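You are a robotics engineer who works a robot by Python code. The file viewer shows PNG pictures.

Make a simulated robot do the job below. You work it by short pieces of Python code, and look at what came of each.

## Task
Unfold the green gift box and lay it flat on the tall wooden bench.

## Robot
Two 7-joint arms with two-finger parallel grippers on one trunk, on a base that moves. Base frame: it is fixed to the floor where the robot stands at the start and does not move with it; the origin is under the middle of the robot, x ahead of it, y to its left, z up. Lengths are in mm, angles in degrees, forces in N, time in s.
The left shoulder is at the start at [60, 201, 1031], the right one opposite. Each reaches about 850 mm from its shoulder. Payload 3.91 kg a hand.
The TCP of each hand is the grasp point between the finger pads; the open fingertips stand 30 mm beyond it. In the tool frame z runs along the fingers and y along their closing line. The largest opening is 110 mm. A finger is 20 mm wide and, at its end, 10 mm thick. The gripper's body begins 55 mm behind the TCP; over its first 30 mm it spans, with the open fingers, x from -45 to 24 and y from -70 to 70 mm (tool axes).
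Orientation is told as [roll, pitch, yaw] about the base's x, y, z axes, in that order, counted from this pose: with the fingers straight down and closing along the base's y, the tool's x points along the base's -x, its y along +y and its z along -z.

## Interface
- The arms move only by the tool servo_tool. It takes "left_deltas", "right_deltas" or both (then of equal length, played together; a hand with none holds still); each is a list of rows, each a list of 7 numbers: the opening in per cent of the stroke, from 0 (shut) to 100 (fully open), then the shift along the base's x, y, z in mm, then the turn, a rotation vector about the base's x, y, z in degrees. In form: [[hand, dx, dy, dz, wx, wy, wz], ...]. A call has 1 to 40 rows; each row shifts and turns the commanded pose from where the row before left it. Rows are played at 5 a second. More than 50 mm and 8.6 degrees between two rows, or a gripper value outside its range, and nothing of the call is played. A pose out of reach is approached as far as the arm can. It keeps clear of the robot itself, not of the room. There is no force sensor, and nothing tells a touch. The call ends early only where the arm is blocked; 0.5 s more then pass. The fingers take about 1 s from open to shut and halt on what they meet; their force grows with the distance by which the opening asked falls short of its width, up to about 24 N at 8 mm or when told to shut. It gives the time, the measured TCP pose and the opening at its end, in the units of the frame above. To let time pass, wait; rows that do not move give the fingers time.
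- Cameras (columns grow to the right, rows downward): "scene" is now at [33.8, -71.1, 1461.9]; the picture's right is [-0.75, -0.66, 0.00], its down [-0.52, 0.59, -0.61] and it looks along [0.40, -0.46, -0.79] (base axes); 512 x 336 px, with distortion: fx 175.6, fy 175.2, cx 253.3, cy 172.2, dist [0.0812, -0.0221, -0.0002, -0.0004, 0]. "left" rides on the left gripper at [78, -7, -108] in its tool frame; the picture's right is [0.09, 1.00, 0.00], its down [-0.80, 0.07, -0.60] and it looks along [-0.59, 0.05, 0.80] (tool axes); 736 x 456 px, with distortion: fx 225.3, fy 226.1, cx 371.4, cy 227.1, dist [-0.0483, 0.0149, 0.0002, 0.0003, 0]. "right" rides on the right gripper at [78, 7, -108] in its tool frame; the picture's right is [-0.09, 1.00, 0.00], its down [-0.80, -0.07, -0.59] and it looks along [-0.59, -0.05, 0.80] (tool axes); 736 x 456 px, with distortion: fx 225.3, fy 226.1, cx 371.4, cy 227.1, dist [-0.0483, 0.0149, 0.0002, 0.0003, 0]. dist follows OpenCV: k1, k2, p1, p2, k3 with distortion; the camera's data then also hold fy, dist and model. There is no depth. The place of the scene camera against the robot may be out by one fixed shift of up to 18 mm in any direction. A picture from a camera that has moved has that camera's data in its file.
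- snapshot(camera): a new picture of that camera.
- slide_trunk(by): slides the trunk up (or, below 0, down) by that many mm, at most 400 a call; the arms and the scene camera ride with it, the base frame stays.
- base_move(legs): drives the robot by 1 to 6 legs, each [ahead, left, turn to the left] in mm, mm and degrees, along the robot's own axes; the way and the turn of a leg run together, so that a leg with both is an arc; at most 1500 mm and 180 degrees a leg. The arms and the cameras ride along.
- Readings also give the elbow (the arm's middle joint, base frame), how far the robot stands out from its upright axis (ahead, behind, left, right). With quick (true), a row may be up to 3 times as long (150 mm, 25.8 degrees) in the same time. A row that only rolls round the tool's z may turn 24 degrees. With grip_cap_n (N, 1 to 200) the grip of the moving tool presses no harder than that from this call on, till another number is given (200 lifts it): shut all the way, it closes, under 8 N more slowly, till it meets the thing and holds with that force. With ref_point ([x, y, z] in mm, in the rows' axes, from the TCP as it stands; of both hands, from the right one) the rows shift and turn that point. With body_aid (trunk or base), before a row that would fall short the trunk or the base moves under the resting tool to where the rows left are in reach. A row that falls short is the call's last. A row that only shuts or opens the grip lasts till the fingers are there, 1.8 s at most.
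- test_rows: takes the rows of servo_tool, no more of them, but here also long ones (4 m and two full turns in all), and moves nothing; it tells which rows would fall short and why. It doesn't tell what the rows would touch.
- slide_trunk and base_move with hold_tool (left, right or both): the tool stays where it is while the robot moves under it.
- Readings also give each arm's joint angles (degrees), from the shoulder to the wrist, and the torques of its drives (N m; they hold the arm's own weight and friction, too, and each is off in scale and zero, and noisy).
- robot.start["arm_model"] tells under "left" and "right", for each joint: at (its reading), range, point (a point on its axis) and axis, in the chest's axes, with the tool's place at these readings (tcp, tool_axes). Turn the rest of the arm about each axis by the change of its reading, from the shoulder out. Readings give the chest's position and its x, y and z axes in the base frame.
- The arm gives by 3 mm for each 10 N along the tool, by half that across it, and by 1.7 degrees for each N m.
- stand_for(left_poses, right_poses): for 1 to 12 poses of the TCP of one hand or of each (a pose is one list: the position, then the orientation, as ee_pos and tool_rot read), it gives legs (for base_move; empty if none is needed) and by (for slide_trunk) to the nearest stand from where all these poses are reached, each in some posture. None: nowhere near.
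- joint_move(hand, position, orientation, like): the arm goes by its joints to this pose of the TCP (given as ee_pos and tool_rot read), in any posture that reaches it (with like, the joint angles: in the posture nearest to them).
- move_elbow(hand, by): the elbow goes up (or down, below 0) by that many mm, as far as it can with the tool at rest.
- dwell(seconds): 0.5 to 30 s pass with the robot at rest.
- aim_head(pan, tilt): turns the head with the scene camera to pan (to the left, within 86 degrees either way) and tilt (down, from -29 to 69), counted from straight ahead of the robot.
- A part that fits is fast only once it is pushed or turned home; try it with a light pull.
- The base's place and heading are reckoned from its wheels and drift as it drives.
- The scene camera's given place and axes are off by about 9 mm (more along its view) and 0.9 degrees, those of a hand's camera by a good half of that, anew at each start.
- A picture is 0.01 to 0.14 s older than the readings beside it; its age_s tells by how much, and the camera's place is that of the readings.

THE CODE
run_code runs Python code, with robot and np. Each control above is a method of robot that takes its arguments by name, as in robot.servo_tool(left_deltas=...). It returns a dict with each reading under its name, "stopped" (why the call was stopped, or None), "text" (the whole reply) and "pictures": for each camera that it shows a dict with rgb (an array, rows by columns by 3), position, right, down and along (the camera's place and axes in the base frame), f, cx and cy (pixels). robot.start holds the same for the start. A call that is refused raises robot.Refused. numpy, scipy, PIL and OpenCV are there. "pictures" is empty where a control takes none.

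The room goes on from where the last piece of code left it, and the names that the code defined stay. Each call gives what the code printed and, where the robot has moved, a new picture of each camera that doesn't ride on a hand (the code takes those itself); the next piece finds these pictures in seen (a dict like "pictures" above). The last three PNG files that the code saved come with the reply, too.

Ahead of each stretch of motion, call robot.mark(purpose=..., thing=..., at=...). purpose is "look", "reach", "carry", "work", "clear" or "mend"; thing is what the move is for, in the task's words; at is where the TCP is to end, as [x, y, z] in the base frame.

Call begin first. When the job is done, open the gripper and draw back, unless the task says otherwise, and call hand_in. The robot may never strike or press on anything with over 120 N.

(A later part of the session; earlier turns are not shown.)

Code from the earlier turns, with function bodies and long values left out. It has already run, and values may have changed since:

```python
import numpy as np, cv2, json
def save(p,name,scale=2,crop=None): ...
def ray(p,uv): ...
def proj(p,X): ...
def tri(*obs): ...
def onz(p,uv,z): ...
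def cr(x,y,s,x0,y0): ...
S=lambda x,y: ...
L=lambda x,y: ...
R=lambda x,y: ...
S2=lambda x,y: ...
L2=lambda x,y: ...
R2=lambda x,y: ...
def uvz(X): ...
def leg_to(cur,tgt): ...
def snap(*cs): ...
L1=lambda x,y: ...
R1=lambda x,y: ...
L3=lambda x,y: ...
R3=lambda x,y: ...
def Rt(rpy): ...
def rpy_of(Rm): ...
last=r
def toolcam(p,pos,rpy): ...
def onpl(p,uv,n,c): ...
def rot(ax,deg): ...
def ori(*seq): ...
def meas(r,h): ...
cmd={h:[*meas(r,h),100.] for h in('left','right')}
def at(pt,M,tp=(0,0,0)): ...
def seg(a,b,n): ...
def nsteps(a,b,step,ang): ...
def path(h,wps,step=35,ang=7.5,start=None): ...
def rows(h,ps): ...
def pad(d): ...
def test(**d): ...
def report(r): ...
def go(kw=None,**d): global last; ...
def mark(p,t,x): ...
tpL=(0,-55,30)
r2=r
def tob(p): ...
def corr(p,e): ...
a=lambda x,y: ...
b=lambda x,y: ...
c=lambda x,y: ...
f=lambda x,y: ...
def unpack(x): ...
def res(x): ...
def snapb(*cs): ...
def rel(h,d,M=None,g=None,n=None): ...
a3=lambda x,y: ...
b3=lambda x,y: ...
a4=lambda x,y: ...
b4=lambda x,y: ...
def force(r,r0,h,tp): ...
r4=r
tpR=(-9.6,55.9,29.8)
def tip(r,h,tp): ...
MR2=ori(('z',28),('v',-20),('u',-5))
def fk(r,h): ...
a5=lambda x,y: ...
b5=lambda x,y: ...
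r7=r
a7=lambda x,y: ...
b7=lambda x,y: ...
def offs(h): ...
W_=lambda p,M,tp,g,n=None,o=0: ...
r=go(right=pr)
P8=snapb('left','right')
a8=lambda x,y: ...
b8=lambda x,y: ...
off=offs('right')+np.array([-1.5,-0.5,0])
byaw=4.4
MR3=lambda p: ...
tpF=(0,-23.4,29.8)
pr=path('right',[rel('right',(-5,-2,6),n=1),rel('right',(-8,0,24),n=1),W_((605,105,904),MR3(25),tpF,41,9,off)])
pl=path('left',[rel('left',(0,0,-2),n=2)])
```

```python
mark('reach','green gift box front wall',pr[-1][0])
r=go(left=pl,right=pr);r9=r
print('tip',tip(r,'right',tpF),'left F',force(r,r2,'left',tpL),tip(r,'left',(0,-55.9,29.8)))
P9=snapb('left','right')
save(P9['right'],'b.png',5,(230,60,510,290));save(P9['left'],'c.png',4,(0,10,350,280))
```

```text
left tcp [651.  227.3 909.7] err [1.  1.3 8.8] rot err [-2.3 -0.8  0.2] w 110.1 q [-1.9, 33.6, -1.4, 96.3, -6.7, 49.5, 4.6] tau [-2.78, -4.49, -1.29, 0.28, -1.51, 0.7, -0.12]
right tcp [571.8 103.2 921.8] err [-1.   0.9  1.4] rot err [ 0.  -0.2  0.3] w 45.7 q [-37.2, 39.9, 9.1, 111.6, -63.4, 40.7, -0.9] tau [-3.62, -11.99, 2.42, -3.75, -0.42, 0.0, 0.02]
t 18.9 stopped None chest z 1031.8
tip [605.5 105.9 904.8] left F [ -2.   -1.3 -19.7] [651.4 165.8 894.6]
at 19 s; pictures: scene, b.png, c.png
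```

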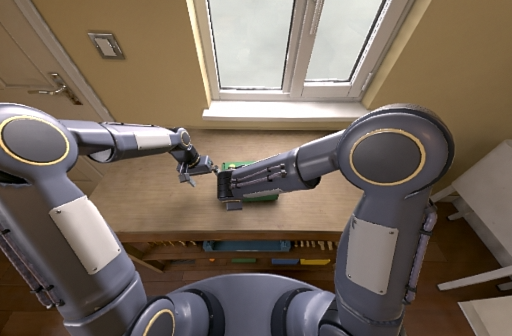

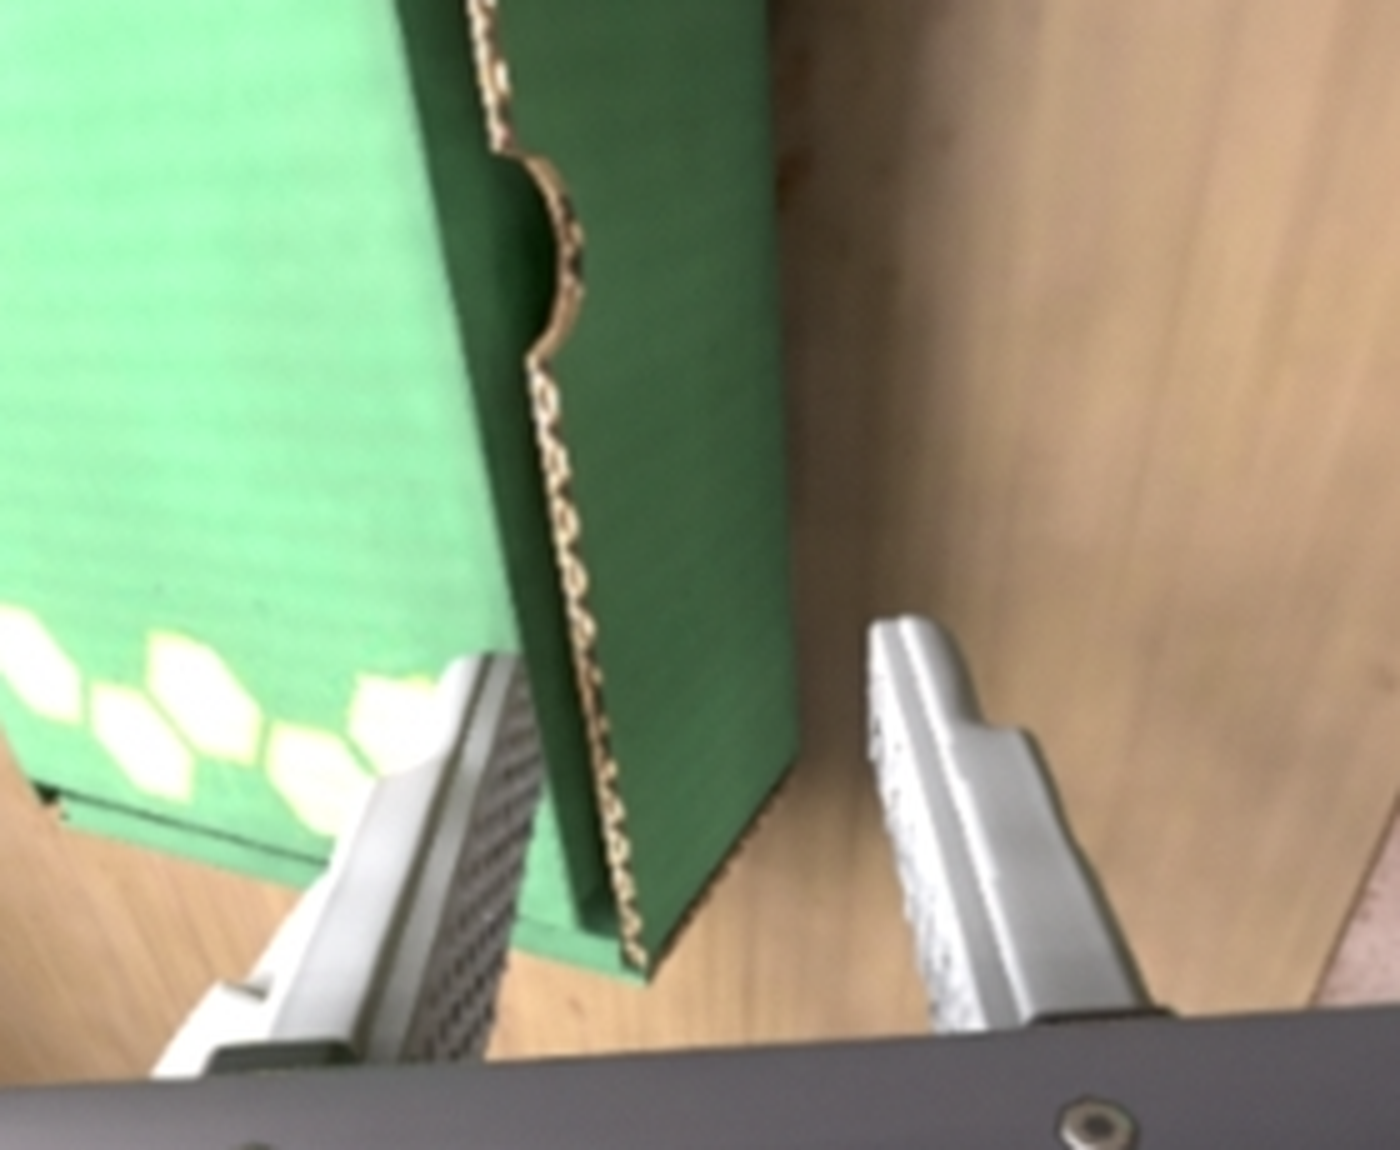

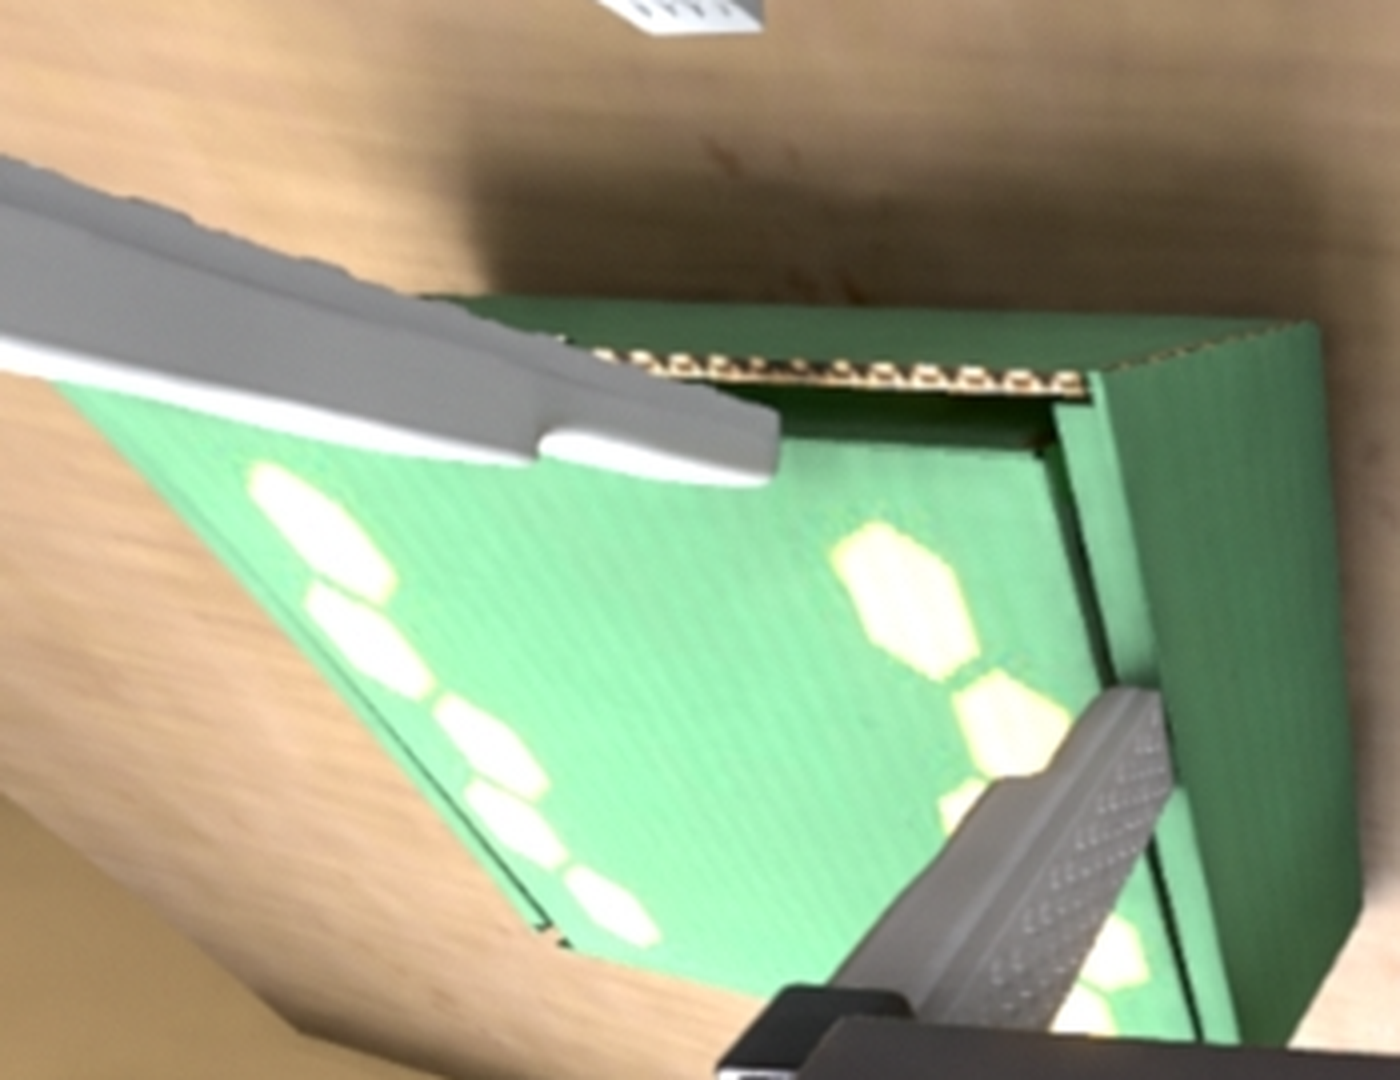

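```python
a9=lambda x,y:(P9['left'],cr(x,y,4,0,10));b9=lambda x,y:(P9['right'],cr(x,y,5,230,60))
print('pad corner',tri(a9(780,410),b9(545,780)),tip(r,'right',(-9.6,-23.7,29.8)))
print('notchL',tri(a9(549,372),b9(528,358)),'FLt',tri(a9(1108,372),b9(650,985)),'lidFL',tri(a9(1045,462),b9(577,925)))
print('wall inner',onz(*a9(800,385),895),onz(*b9(580,680),895),onz(*b9(595,780),895))
print('lid edge',onz(*a9(800,438),897),onz(*b9(520,640),897),onz(*b9(548,790),897))
```

```text
pad corner (array([604.3, 115.1, 904.7]), [1.1, 1.1]) [605.  115.5 904.9]
notchL (array([606.4,  59.5, 895.4]), [1.6, 1.6]) FLt (array([595.4, 162.5, 894.3]), [1.3, 1.3]) lidFL (array([607.9, 151.6, 896.4]), [1.5, 1.5])
wall inner [604.1 108.5 895. ] [601.8 103.4 895. ] [600.8 120.5 895. ]
lid edge [611.4 107.4 897. ] [609.8  97.8 897. ] [608.2 123.3 897. ]
at 19 s; pictures: none, as the robot has not moved
```

```python
pr=path('right',[rel('right',(-0.7,0,-14),n=3),rel('right',(-8,-0.5,-15.5),n=3)])
mark('work','green gift box front wall',pr[-1][0])
r=go(right=pr);r10=r
print('tip',tip(r,'right',tpF),'F',force(r,r9,'right',tpF),'left F',force(r,r2,'left',tpL),tip(r,'left',(0,-55.9,29.8)))
P10=snapb('left','right')
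save(P10['right'],'b.png',5,(230,60,510,290));save(P10['left'],'c.png',4,(0,10,350,280))
```

```text
left tcp [651.  227.3 909.7] err [1.  1.3 8.8] rot err [-2.3 -0.8  0.2] w 110.1 q [-1.8, 33.6, -1.3, 96.3, -6.7, 49.5, 4.5] tau [-2.49, -4.93, -1.1, 0.33, -1.46, 0.6, -0.15]
right tcp [565.3 102.7 906. ] err [0.6 0.9 1.1] rot err [ 0.1 -0.2 -0.1] w 46.3 q [-38.5, 41.4, 7.6, 113.2, -66.0, 38.7, 3.4] tau [-4.43, -10.55, 3.53, -1.18, 0.27, -0.3, 0.04]
t 20.3 stopped None chest z 1031.8
tip [599.1 105.3 889. ] F [-4.6  0.6 -2.2] left F [ -1.7  -1.5 -19.5] [651.4 165.8 894.6]
at 20 s; pictures: scene, b.png, c.png
```

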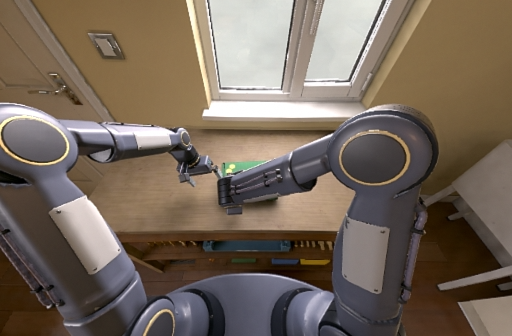

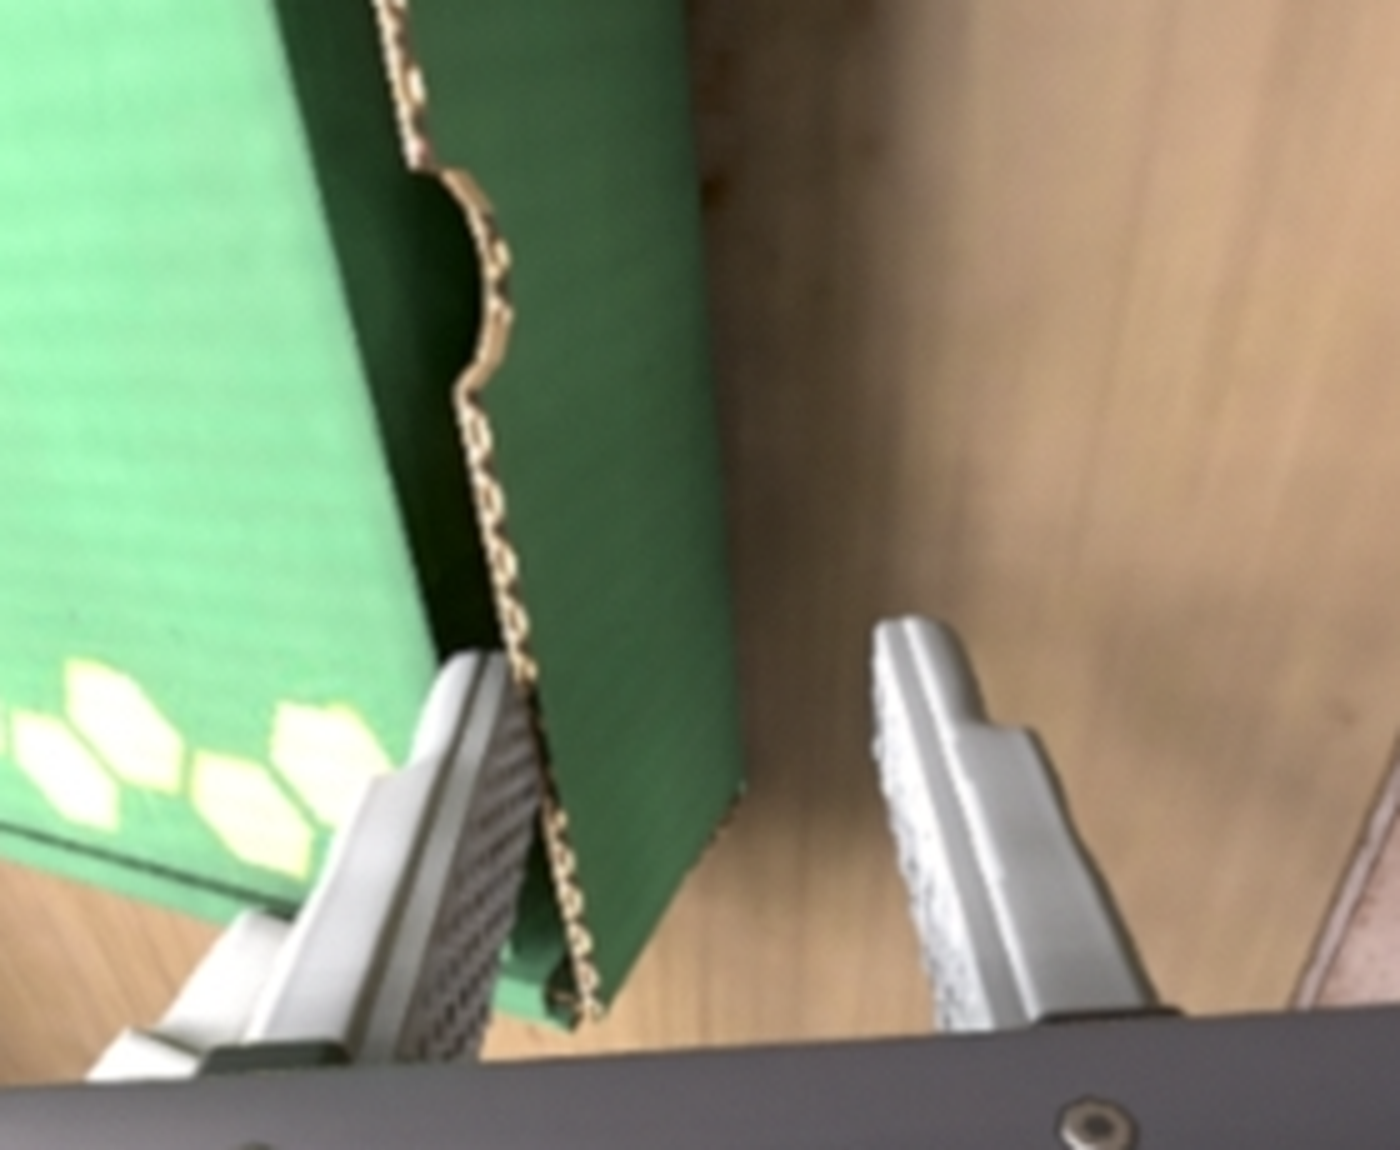

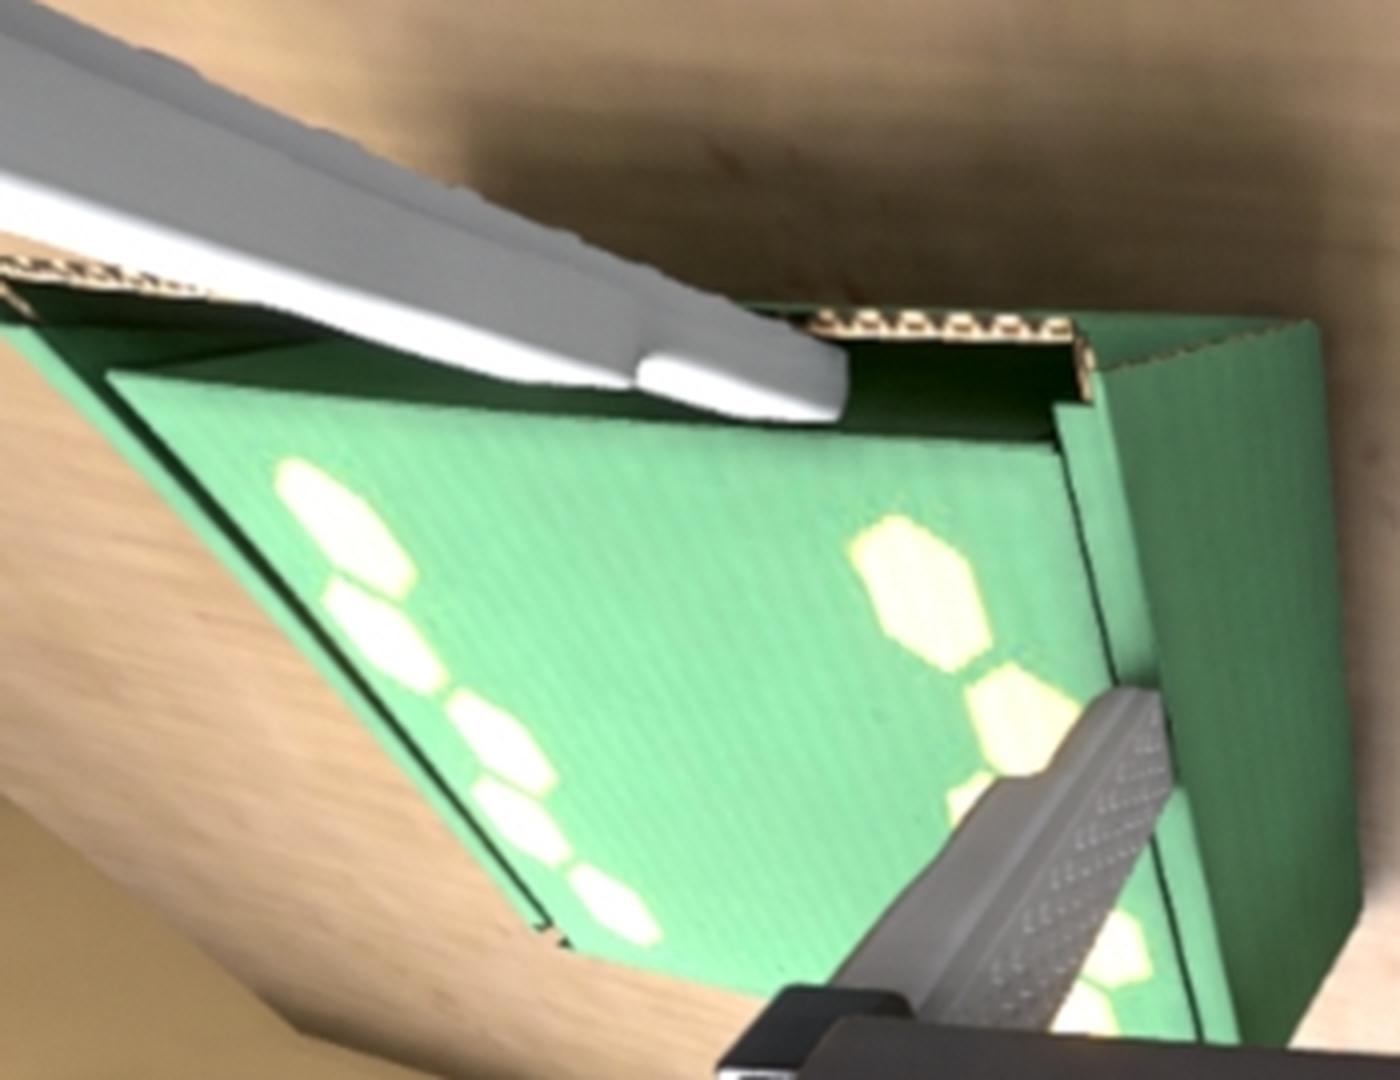

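```python
off=np.array([0,-0.9,-1.0])
piv=np.array([596.3,105,895.])
def ins(p,Ln):
    M=MR3(p);return at(piv+M@[0,0,Ln],M,tpF),M
Rb=rot('z',byaw);hinge=np.array([756,116,894.]);hax=Rb@[0,1,0]
def about(P_,M,c_,ax,deg):
    Q=rot(ax,deg);return c_+Q@(P_-c_),Q@M
w1=ins(27,20);w2=ins(34,33);w3=ins(40,35)
wp=[(w1[0]+off,w1[1],41,3),(w2[0]+off,w2[1],41,3)]
for al,n in((2,2),(8,2),(16,2)):
    p_,M_=about(*w3,hinge,hax,al);wp.append((p_+off,M_,41,n))
pr=path('right',wp)
mark('work','green gift box lid',pr[-1][0])
r=go(right=pr);r11=r
print('tip',tip(r,'right',tpF),'F',force(r,r9,'right',tpF),'left F',force(r,r2,'left',tpL),tip(r,'left',(0,-55.9,29.8)))
P11=snapb('left','right')
save(P11['right'],'b.png',2);save(P11['left'],'c.png',4,(0,10,350,280))
```

```text
left tcp [653.3 226.  910.6] err [3.3 0.  9.7] rot err [-2.1 -1.1  0.9] w 110.1 q [-2.1, 33.6, -1.5, 96.2, -6.7, 49.1, 5.2] tau [-3.0, -5.01, -1.21, 2.17, -1.76, 1.81, -0.41]
right tcp [583.  102.4 923.8] err [-0.6 -0.7 -0. ] rot err [-0.   0.2  0. ] w 45.5 q [-36.4, 40.3, 8.5, 108.9, -59.3, 41.1, -6.1] tau [-4.04, -12.74, 2.4, -3.5, -0.45, -0.02, 0.07]
t 23.1 stopped None chest z 1030.6
tip [616.3 104.9 906. ] F [-0.4 -0.   1. ] left F [ -6.6   0.1 -18.4] [654.6 164.6 895.3]
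at 23 s; pictures: scene, b.png, c.png
```

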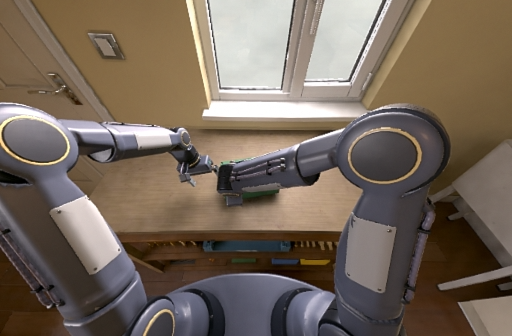

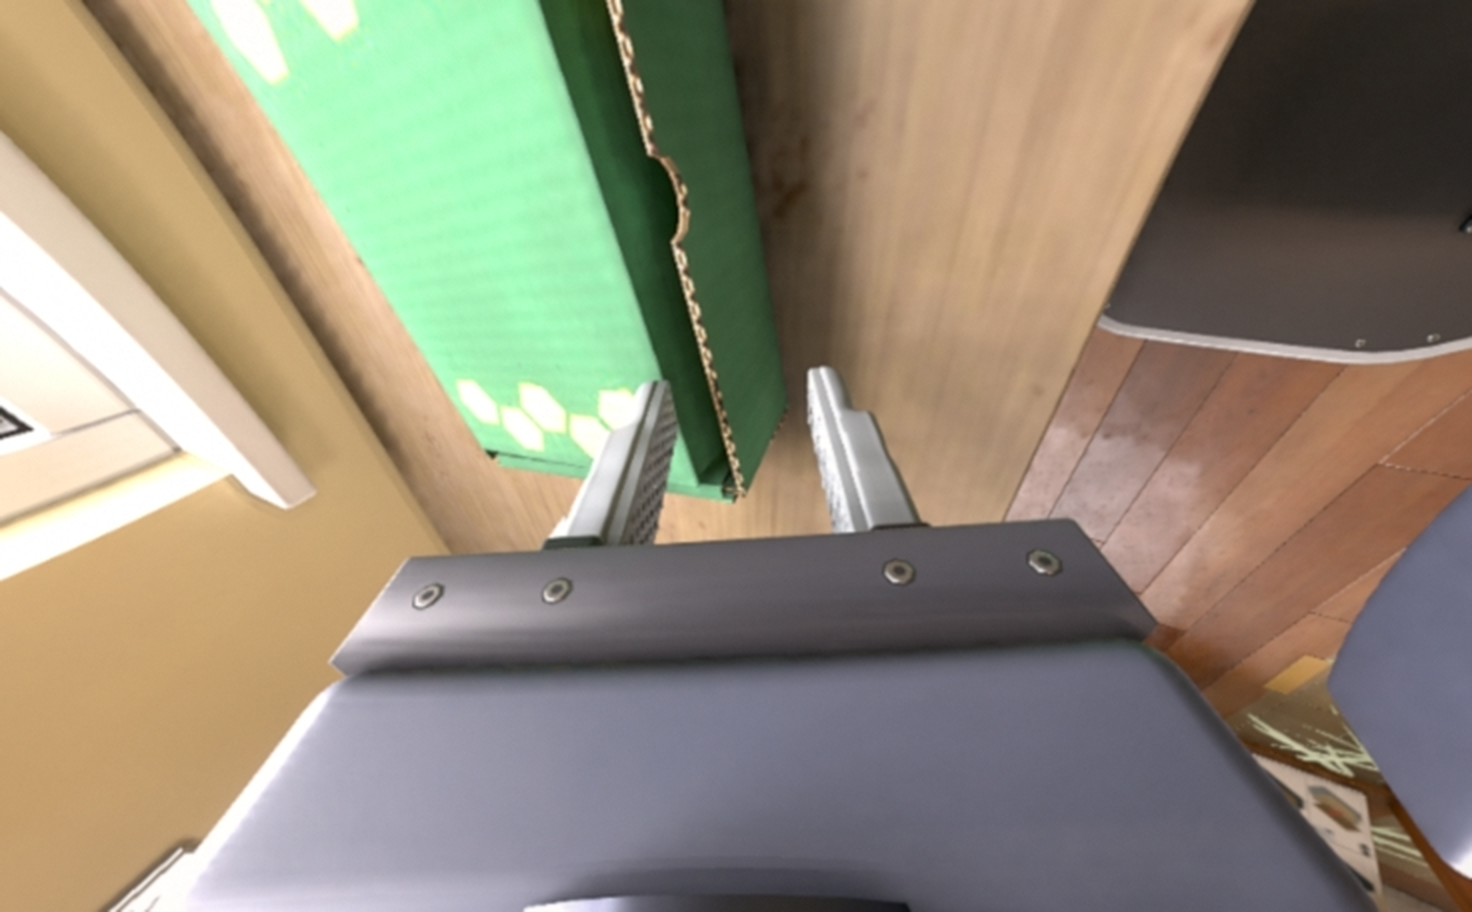

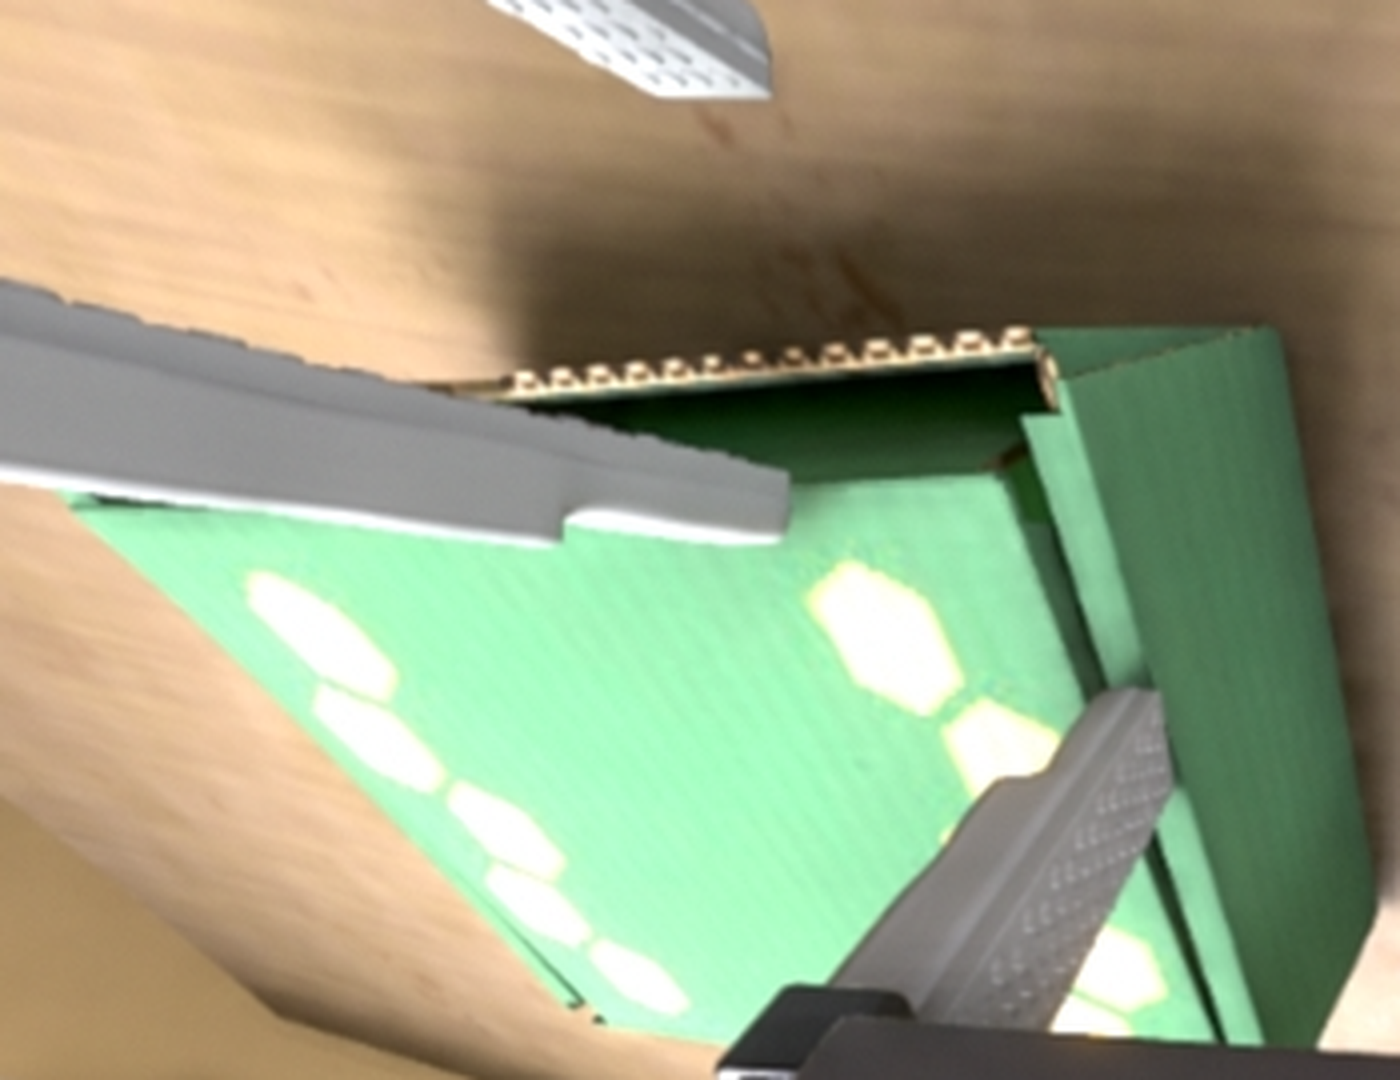

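```python
def saveg(p,name,scale,crop,gam=0.55):
    q=dict(p);q['rgb']=(255*(np.asarray(p['rgb'])/255.)**gam).astype(np.uint8);save(q,name,scale,crop)
saveg(P11['right'],'a.png',5,(220,0,420,265));saveg(P11['left'],'b.png',10,(170,80,300,160))
a11=lambda x,y:(P11['left'],cr(x,y,4,0,10));b11=lambda x,y:(P11['right'],cr(x,y,2,0,0))
print('notchL',tri(a11(514,388),b11(672,243)),'FLt',tri(a11(1072,378),b11(735,503)),'lidFL',tri(a11(1000,476),b11(700,484)),'wallL',tri(a11(1032,342),b11(743,492)))
print('hexR5',tri(a11(640,975),b11(255,30)),'BR',onz(*a11(572,1008),895))
saveg(seen['scene'],'c.png',10,(190,140,310,215),0.8)
```

```text
notchL (array([615. ,  55.3, 897.9]), [0.1, 0.1]) FLt (array([600.3, 157.4, 895.1]), [0.8, 0.8]) lidFL (array([613.4, 147. , 900.2]), [0.8, 0.8]) wallL (array([596.9, 151. , 893.8]), [0.7, 0.7])
hexR5 (array([761.6,   0.1, 902.8]), [0.1, 0.1]) BR [805.2 -61.7 895. ]
at 23 s; pictures: a.png, b.png, c.png
```

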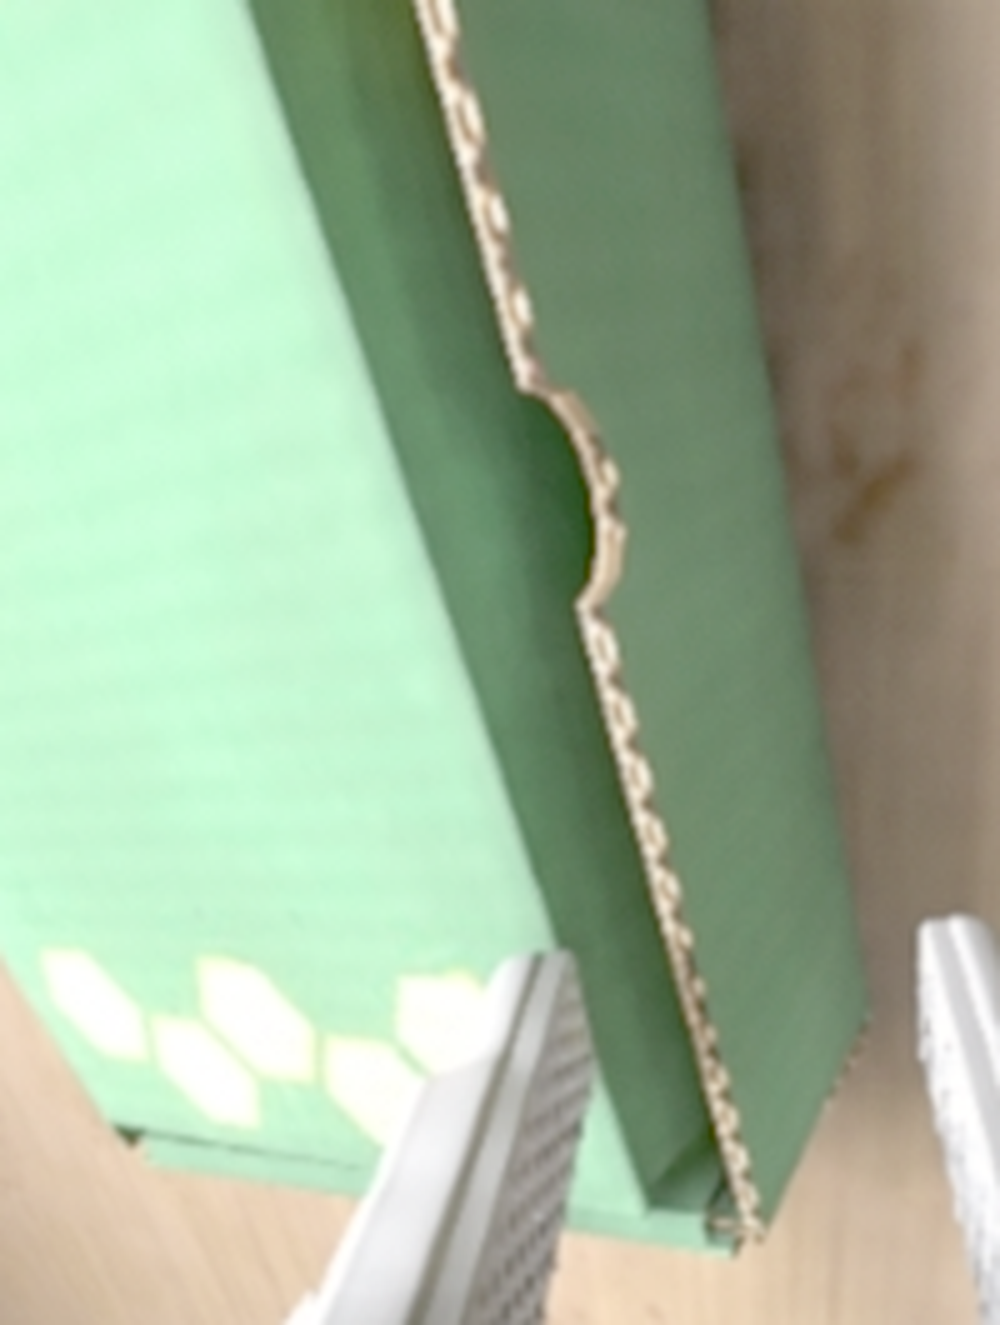

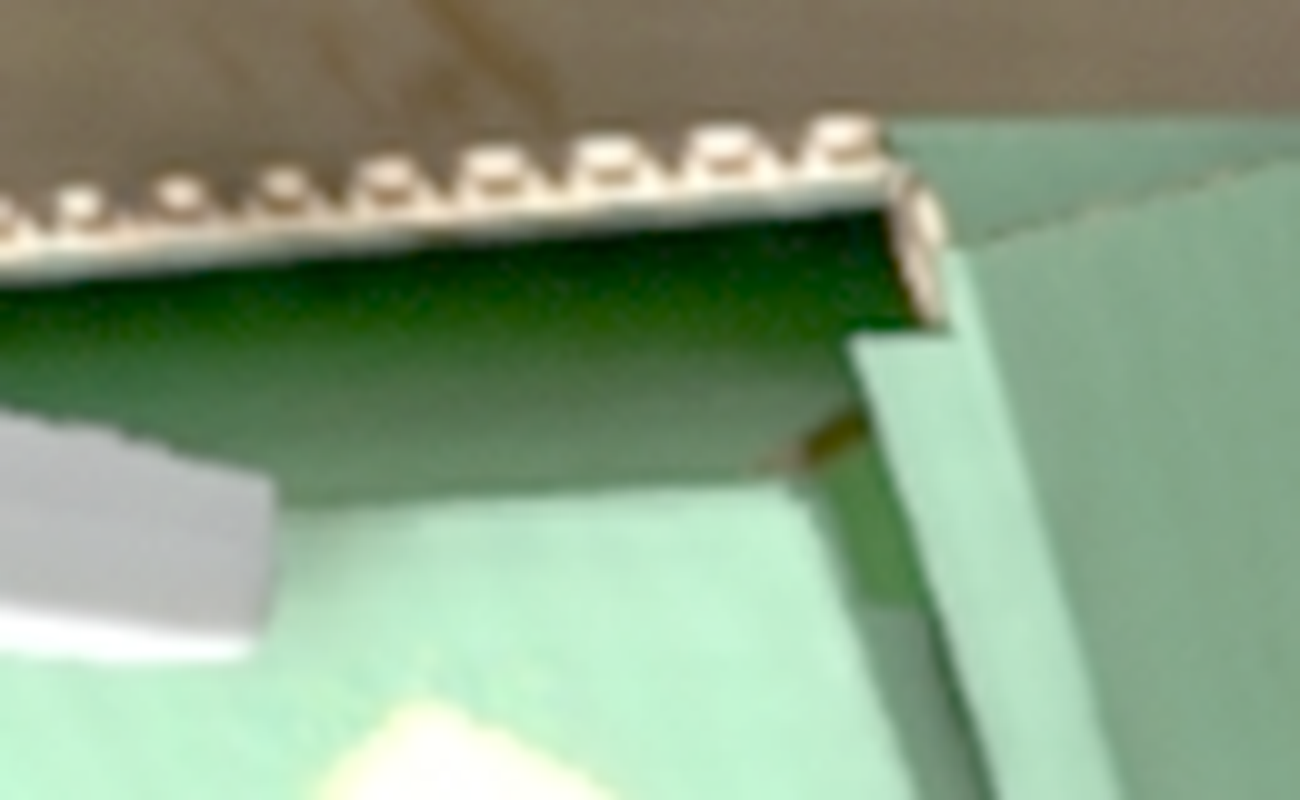

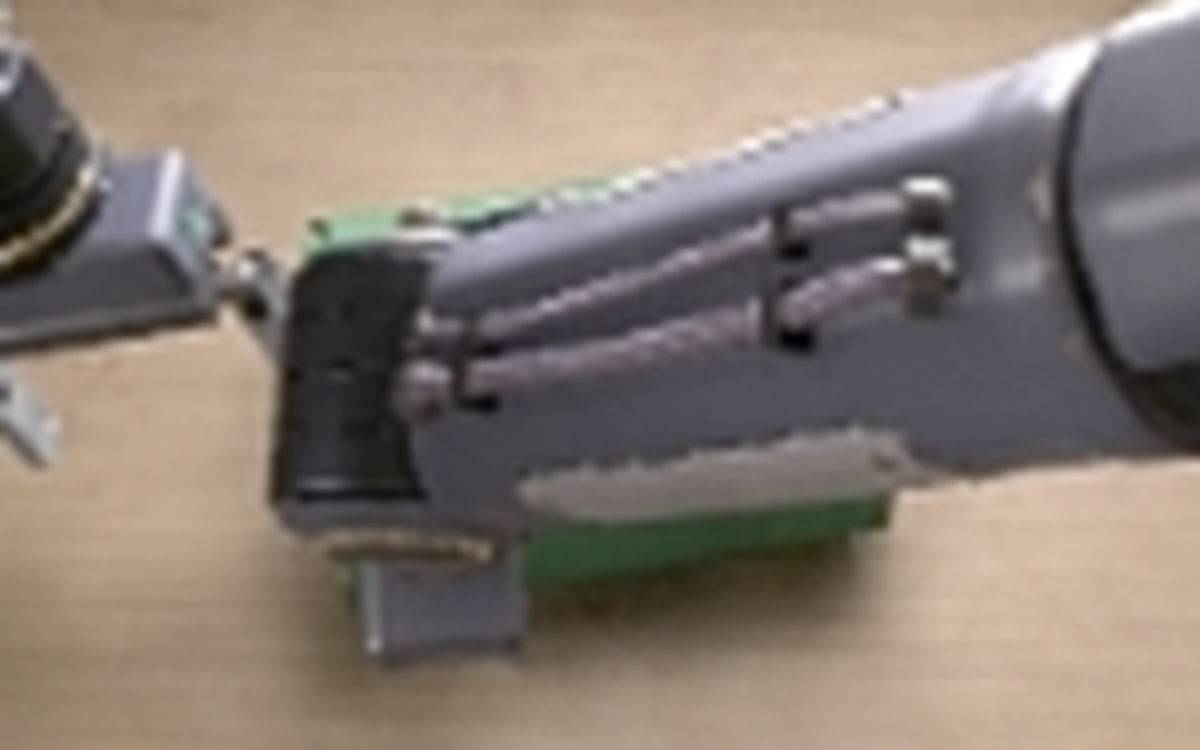

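```python
byaw=10.7;O=np.array([600.3,157.4,0])
def bx(a_,b_,z): return O+rot('z',byaw)@[a_,b_,z]
def ib(p): return (rot('z',-byaw)@(np.array(p)-O)).round(1)
MR4=lambda p,ro:ori(('z',90),('v',-p),('u',ro),('z',byaw))
tpN=(0,55.5,29.8)
off=np.array([0.5,0,-0.3])
pr=path('right',[rel('right',(0,2,20),n=1,g=55),W_(bx(8,-32,912),MR4(20,20),tpN,100,5,off)])
for q in pr:
    w=q[2]*.55;print([ib(q[0]+q[1]@[sx,sy*(w+(9 if o else 0)),30]) for sx,sy,o in((10,1,1),(-10,1,0),(10,-1,0))],[ib(q[0]+q[1]@[-45,sy*70,-55]) for sy in(1,-1)])
pL,MLm=meas(last,'left');print('left',[ib(pL+MLm@x) for x in([0,-70,-55],[0,-70,0],[24,-70,-85],[-45,-70,-85],[78,-30,-108])])
test(right=pr)
```

```text
[array([-50.8, -55.6, 900.4]), array([-40.4, -36.6, 904.1]), array([ 12.3, -62.6, 928.7])] [array([-107. ,    5.9,  965.6]), array([  20.1,   -8.1, 1022.5])]
[array([-40.3, -52.6, 900.7]), array([-30.3, -33.7, 905.6]), array([ 32.3, -61. , 931.7])] [array([-92.7,   2.3, 972.5]), array([  35.3,  -12.6, 1027.2])]
[array([-29.9, -49.5, 901.4]), array([-20.3, -30.8, 907.5]), array([ 52.4, -59.5, 934.7])] [array([-78.3,  -1.7, 979.2]), array([  50.6,  -17.2, 1031.4])]
[array([-19.6, -46.5, 902.4]), array([-10.4, -27.9, 909.7]), array([ 72.4, -57.8, 937.7])] [array([-63.7,  -6. , 985.5]), array([  66.1,  -22. , 1035.4])]
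[array([ -9.5, -43.4, 903.7]), array([ -0.7, -25.2, 912.2]), array([ 92.4, -56.1, 940.7])] [array([-49. , -10.5, 991.6]), array([  81.7,  -26.8, 1039. ])]
[array([  0.6, -40.4, 905.4]), array([  9. , -22.7, 915.1]), array([112.4, -54.4, 943.6])] [array([-34.1, -15.4, 997.3]), array([  97.4,  -31.7, 1042.3])]
left [array([ 54.2,   4.1, 981. ]), array([ 53. ,  -9.2, 927.6]), array([  31.3,   15.5, 1009.6]), array([  99.3,    3.8, 1010.9]), array([ -14.6,   68.5, 1021.1])]
every row is in reach
at 23 s; pictures: scene
```

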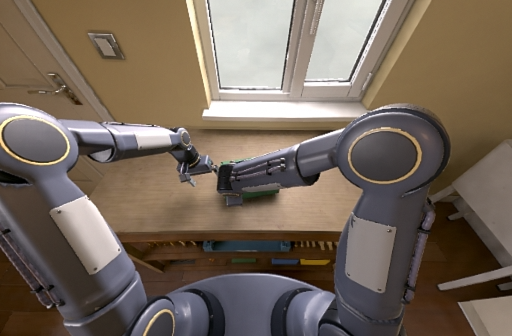

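```python
mark('mend','green gift box lid',pr[-1][0])
r=go(right=pr);r12=r
print('tip',ib(tip(r,'right',tpN)),'left F',force(r,r2,'left',tpL),ib(tip(r,'left',(0,-55.9,29.8))))
P12=snapb('left','right')
saveg(P12['right'],'b.png',5,(300,30,580,290),0.8);saveg(P12['left'],'c.png',4,(0,10,350,280),0.8)
```

```text
left tcp [652.1 227.2 910.2] err [2.1 1.2 9.3] rot err [-2.1 -1.2  0.8] w 110.1 q [-2.1, 33.5, -1.5, 96.4, -6.7, 49.0, 5.1] tau [-3.0, -4.16, -1.48, 1.81, -1.69, 1.79, -0.34]
right tcp [657.5 119.9 956.5] err [-1.3  0.4  0.6] rot err [ 0.   0.4 -0.1] w 110.1 q [-12.1, 42.6, 25.2, 95.5, -40.2, 35.2, -39.0] tau [-5.2, -14.58, 4.25, -3.67, -0.21, -0.58, 0.08]
t 24.7 stopped None chest z 1030.6
tip [  7.  -31.3 912.7] left F [ -6.4  -0.2 -18.7] [ 53.5  -1.7 894.9]
at 25 s; pictures: scene, b.png, c.png
```

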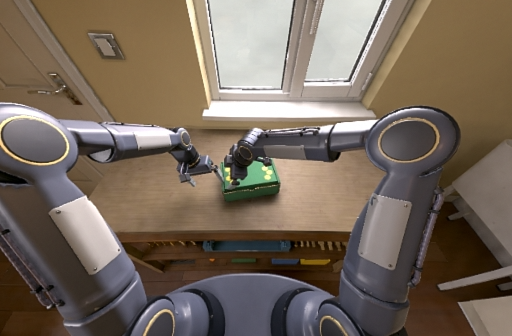

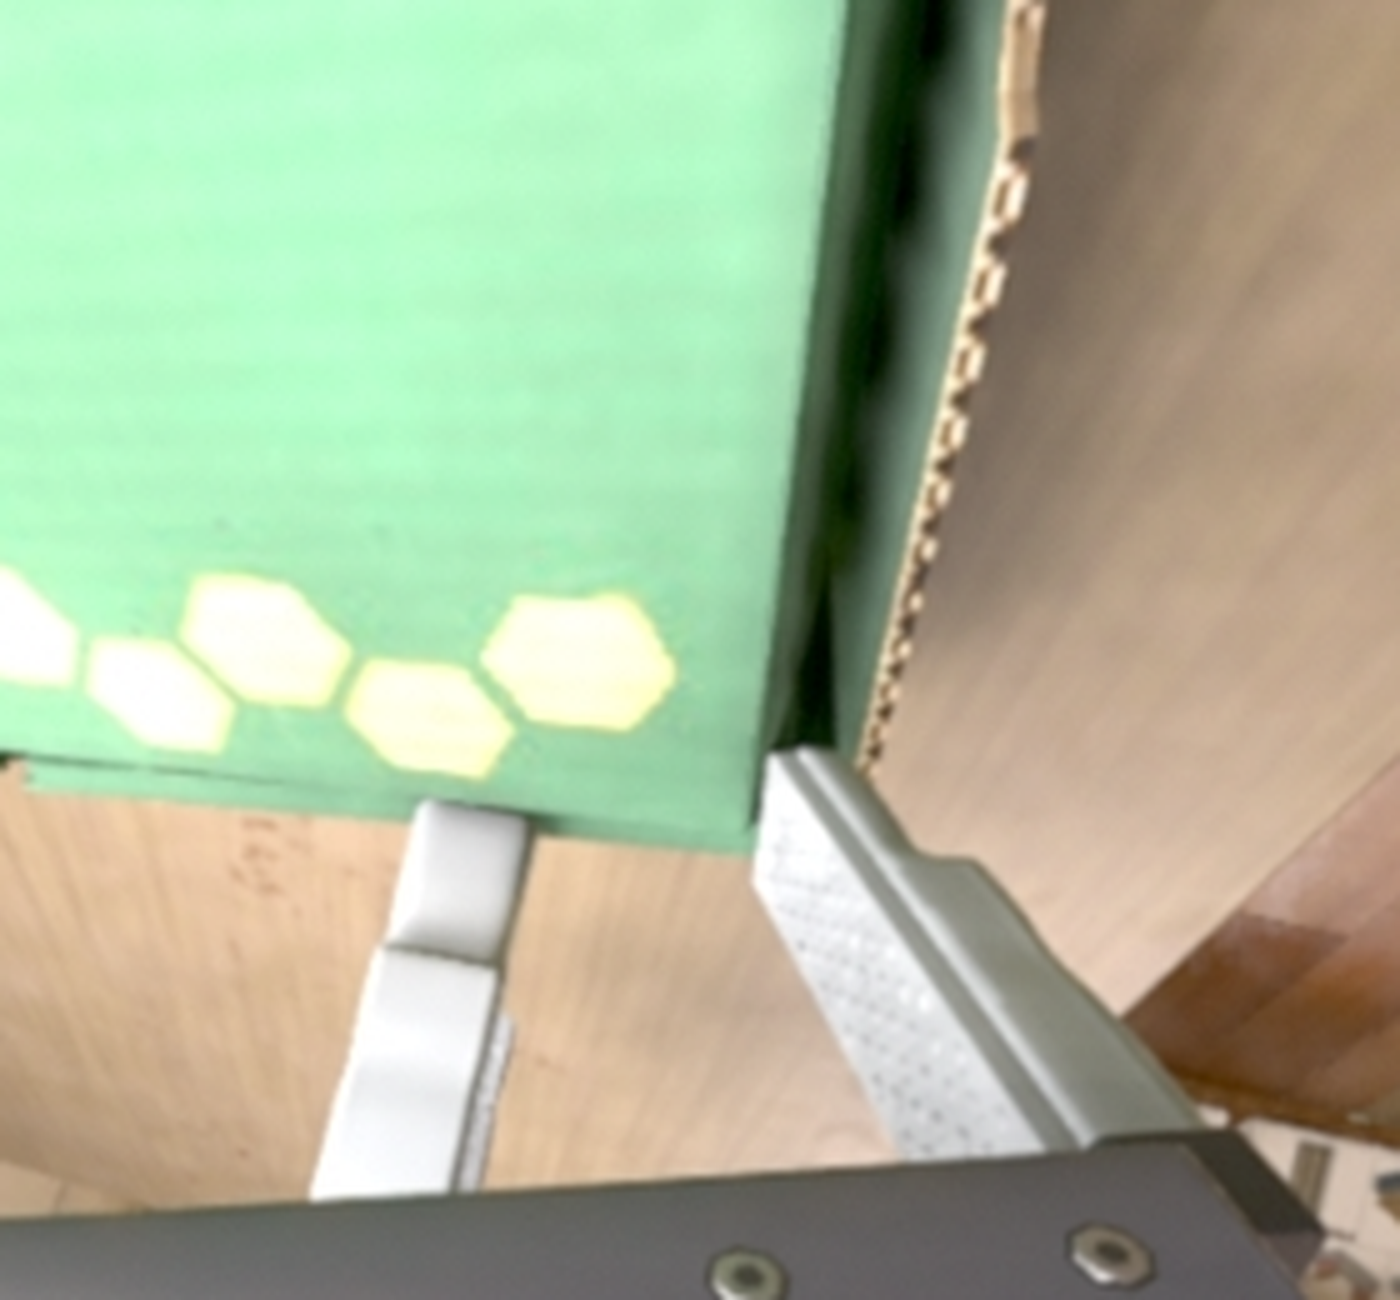

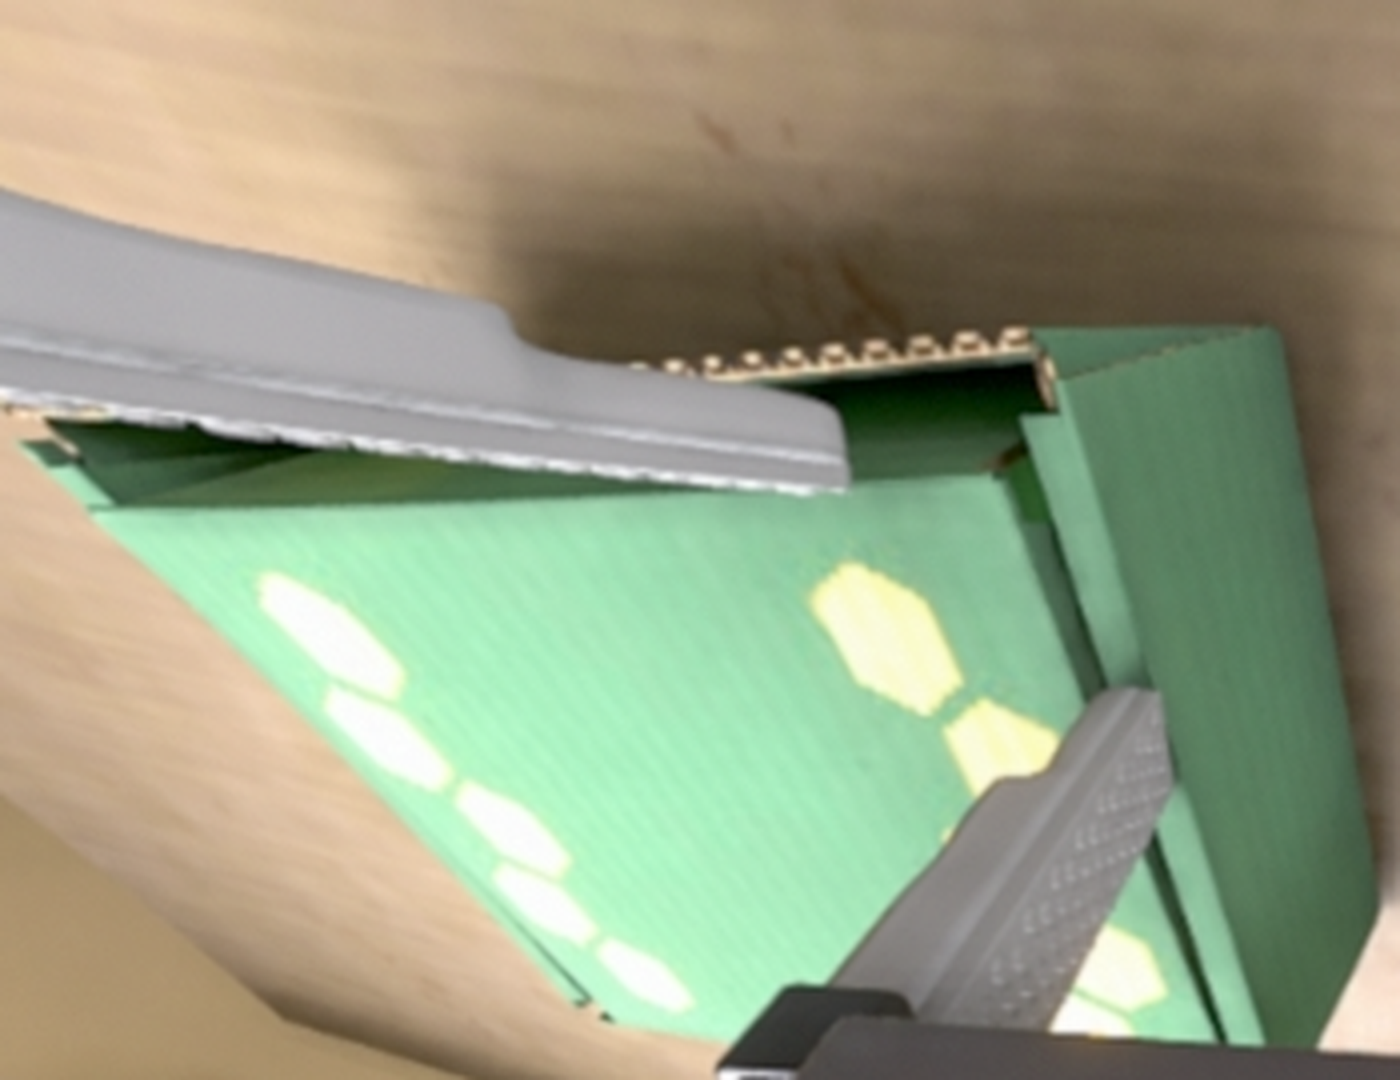

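```python
b12=lambda x,y:(P12['right'],cr(x,y,5,300,30));a12=lambda x,y:(P12['left'],cr(x,y,4,0,10))
print('wall inner',[ib(onz(*b12(*q),895.5)) for q in((858,750),(915,480),(995,180))])
print('lid edge',[ib(onz(*b12(*q),901)) for q in((748,820),(775,600),(812,300),(845,20))])
print('hexL1',ib(tri(a12(886,640),b12(578,662))[0]),'hexL2',ib(tri(a12(1010,760),b12(428,718))[0]),'pad',ib(tri(a12(850,490),b12(755,878))[0]),ib(tip(r,'right',(-9.6,55.9,29.8))))
print('hinge end',ib(onz(*b12(20,755),894)))
```

```text
wall inner [array([ -5.4, -27.6, 895.5]), array([ -5.6, -69.9, 895.5]), array([  -7.2, -100.2,  895.5])]
lid edge [array([  8.5, -17.1, 901. ]), array([  8.1, -57.3, 901. ]), array([  7.6, -93. , 901. ]), array([   7.3, -115.4,  901. ])]
hexL1 [ 33.9 -46.4 901.6] hexL2 [ 57.4 -32.9 899.9] pad [  7.4 -22.5 916.6] [  6.7 -22.2 915.8]
hinge end [146.1 -12.  894. ]
at 25 s; pictures: none, as the robot has not moved
```

```python
off=offs('right');M=MR4(20,20)
pr=path('right',[W_(bx(5.8,-31,899),M,tpN,100,2,off),W_(bx(7.8,-31,886),M,tpN,100,3,off)])
pr+=[[pr[-1][0],M,78.]]*4
mark('work','green gift box lid',pr[-1][0])
r=go(dict(grip_cap_n=4.5),right=pr);r13=r
def tpn(r): return (0,r['right_grip_width']/2+.5,29.8)
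print('tip',ib(tip(r,'right',tpn(r))),'F',force(r,r12,'right',tpn(r)),'left F',force(r,r2,'left',tpL),ib(tip(r,'left',(0,-55.9,29.8))))
P13=snapb('left','right')
saveg(P13['right'],'b.png',5,(300,30,580,290),0.8);saveg(P13['left'],'c.png',4,(0,10,350,280),0.8)
```

```text
left tcp [652.7 225.8 909.9] err [ 2.7 -0.2  9. ] rot err [-2.1 -1.2  0.8] w 110.1 q [-2.1, 33.7, -1.5, 96.3, -6.7, 49.0, 5.2] tau [-2.27, -4.73, -1.75, 1.71, -1.8, 1.86, -0.4]
right tcp [654.1 120.4 929.9] err [-5.1  0.4  0.4] rot err [0.  1.1 0.2] w 99.6 q [-12.2, 44.9, 23.3, 97.0, -41.7, 31.7, -38.0] tau [-3.18, -14.2, 2.63, -6.06, -1.05, -1.37, -0.04]
t 31.4 stopped None chest z 1031.4
tip [  8.1 -30.8 888.1] F [ 7.3  1.4 -4. ] left F [ -6.7   0.9 -17.7] [ 53.9  -3.2 894.6]
at 32 s; pictures: scene, b.png, c.png
```

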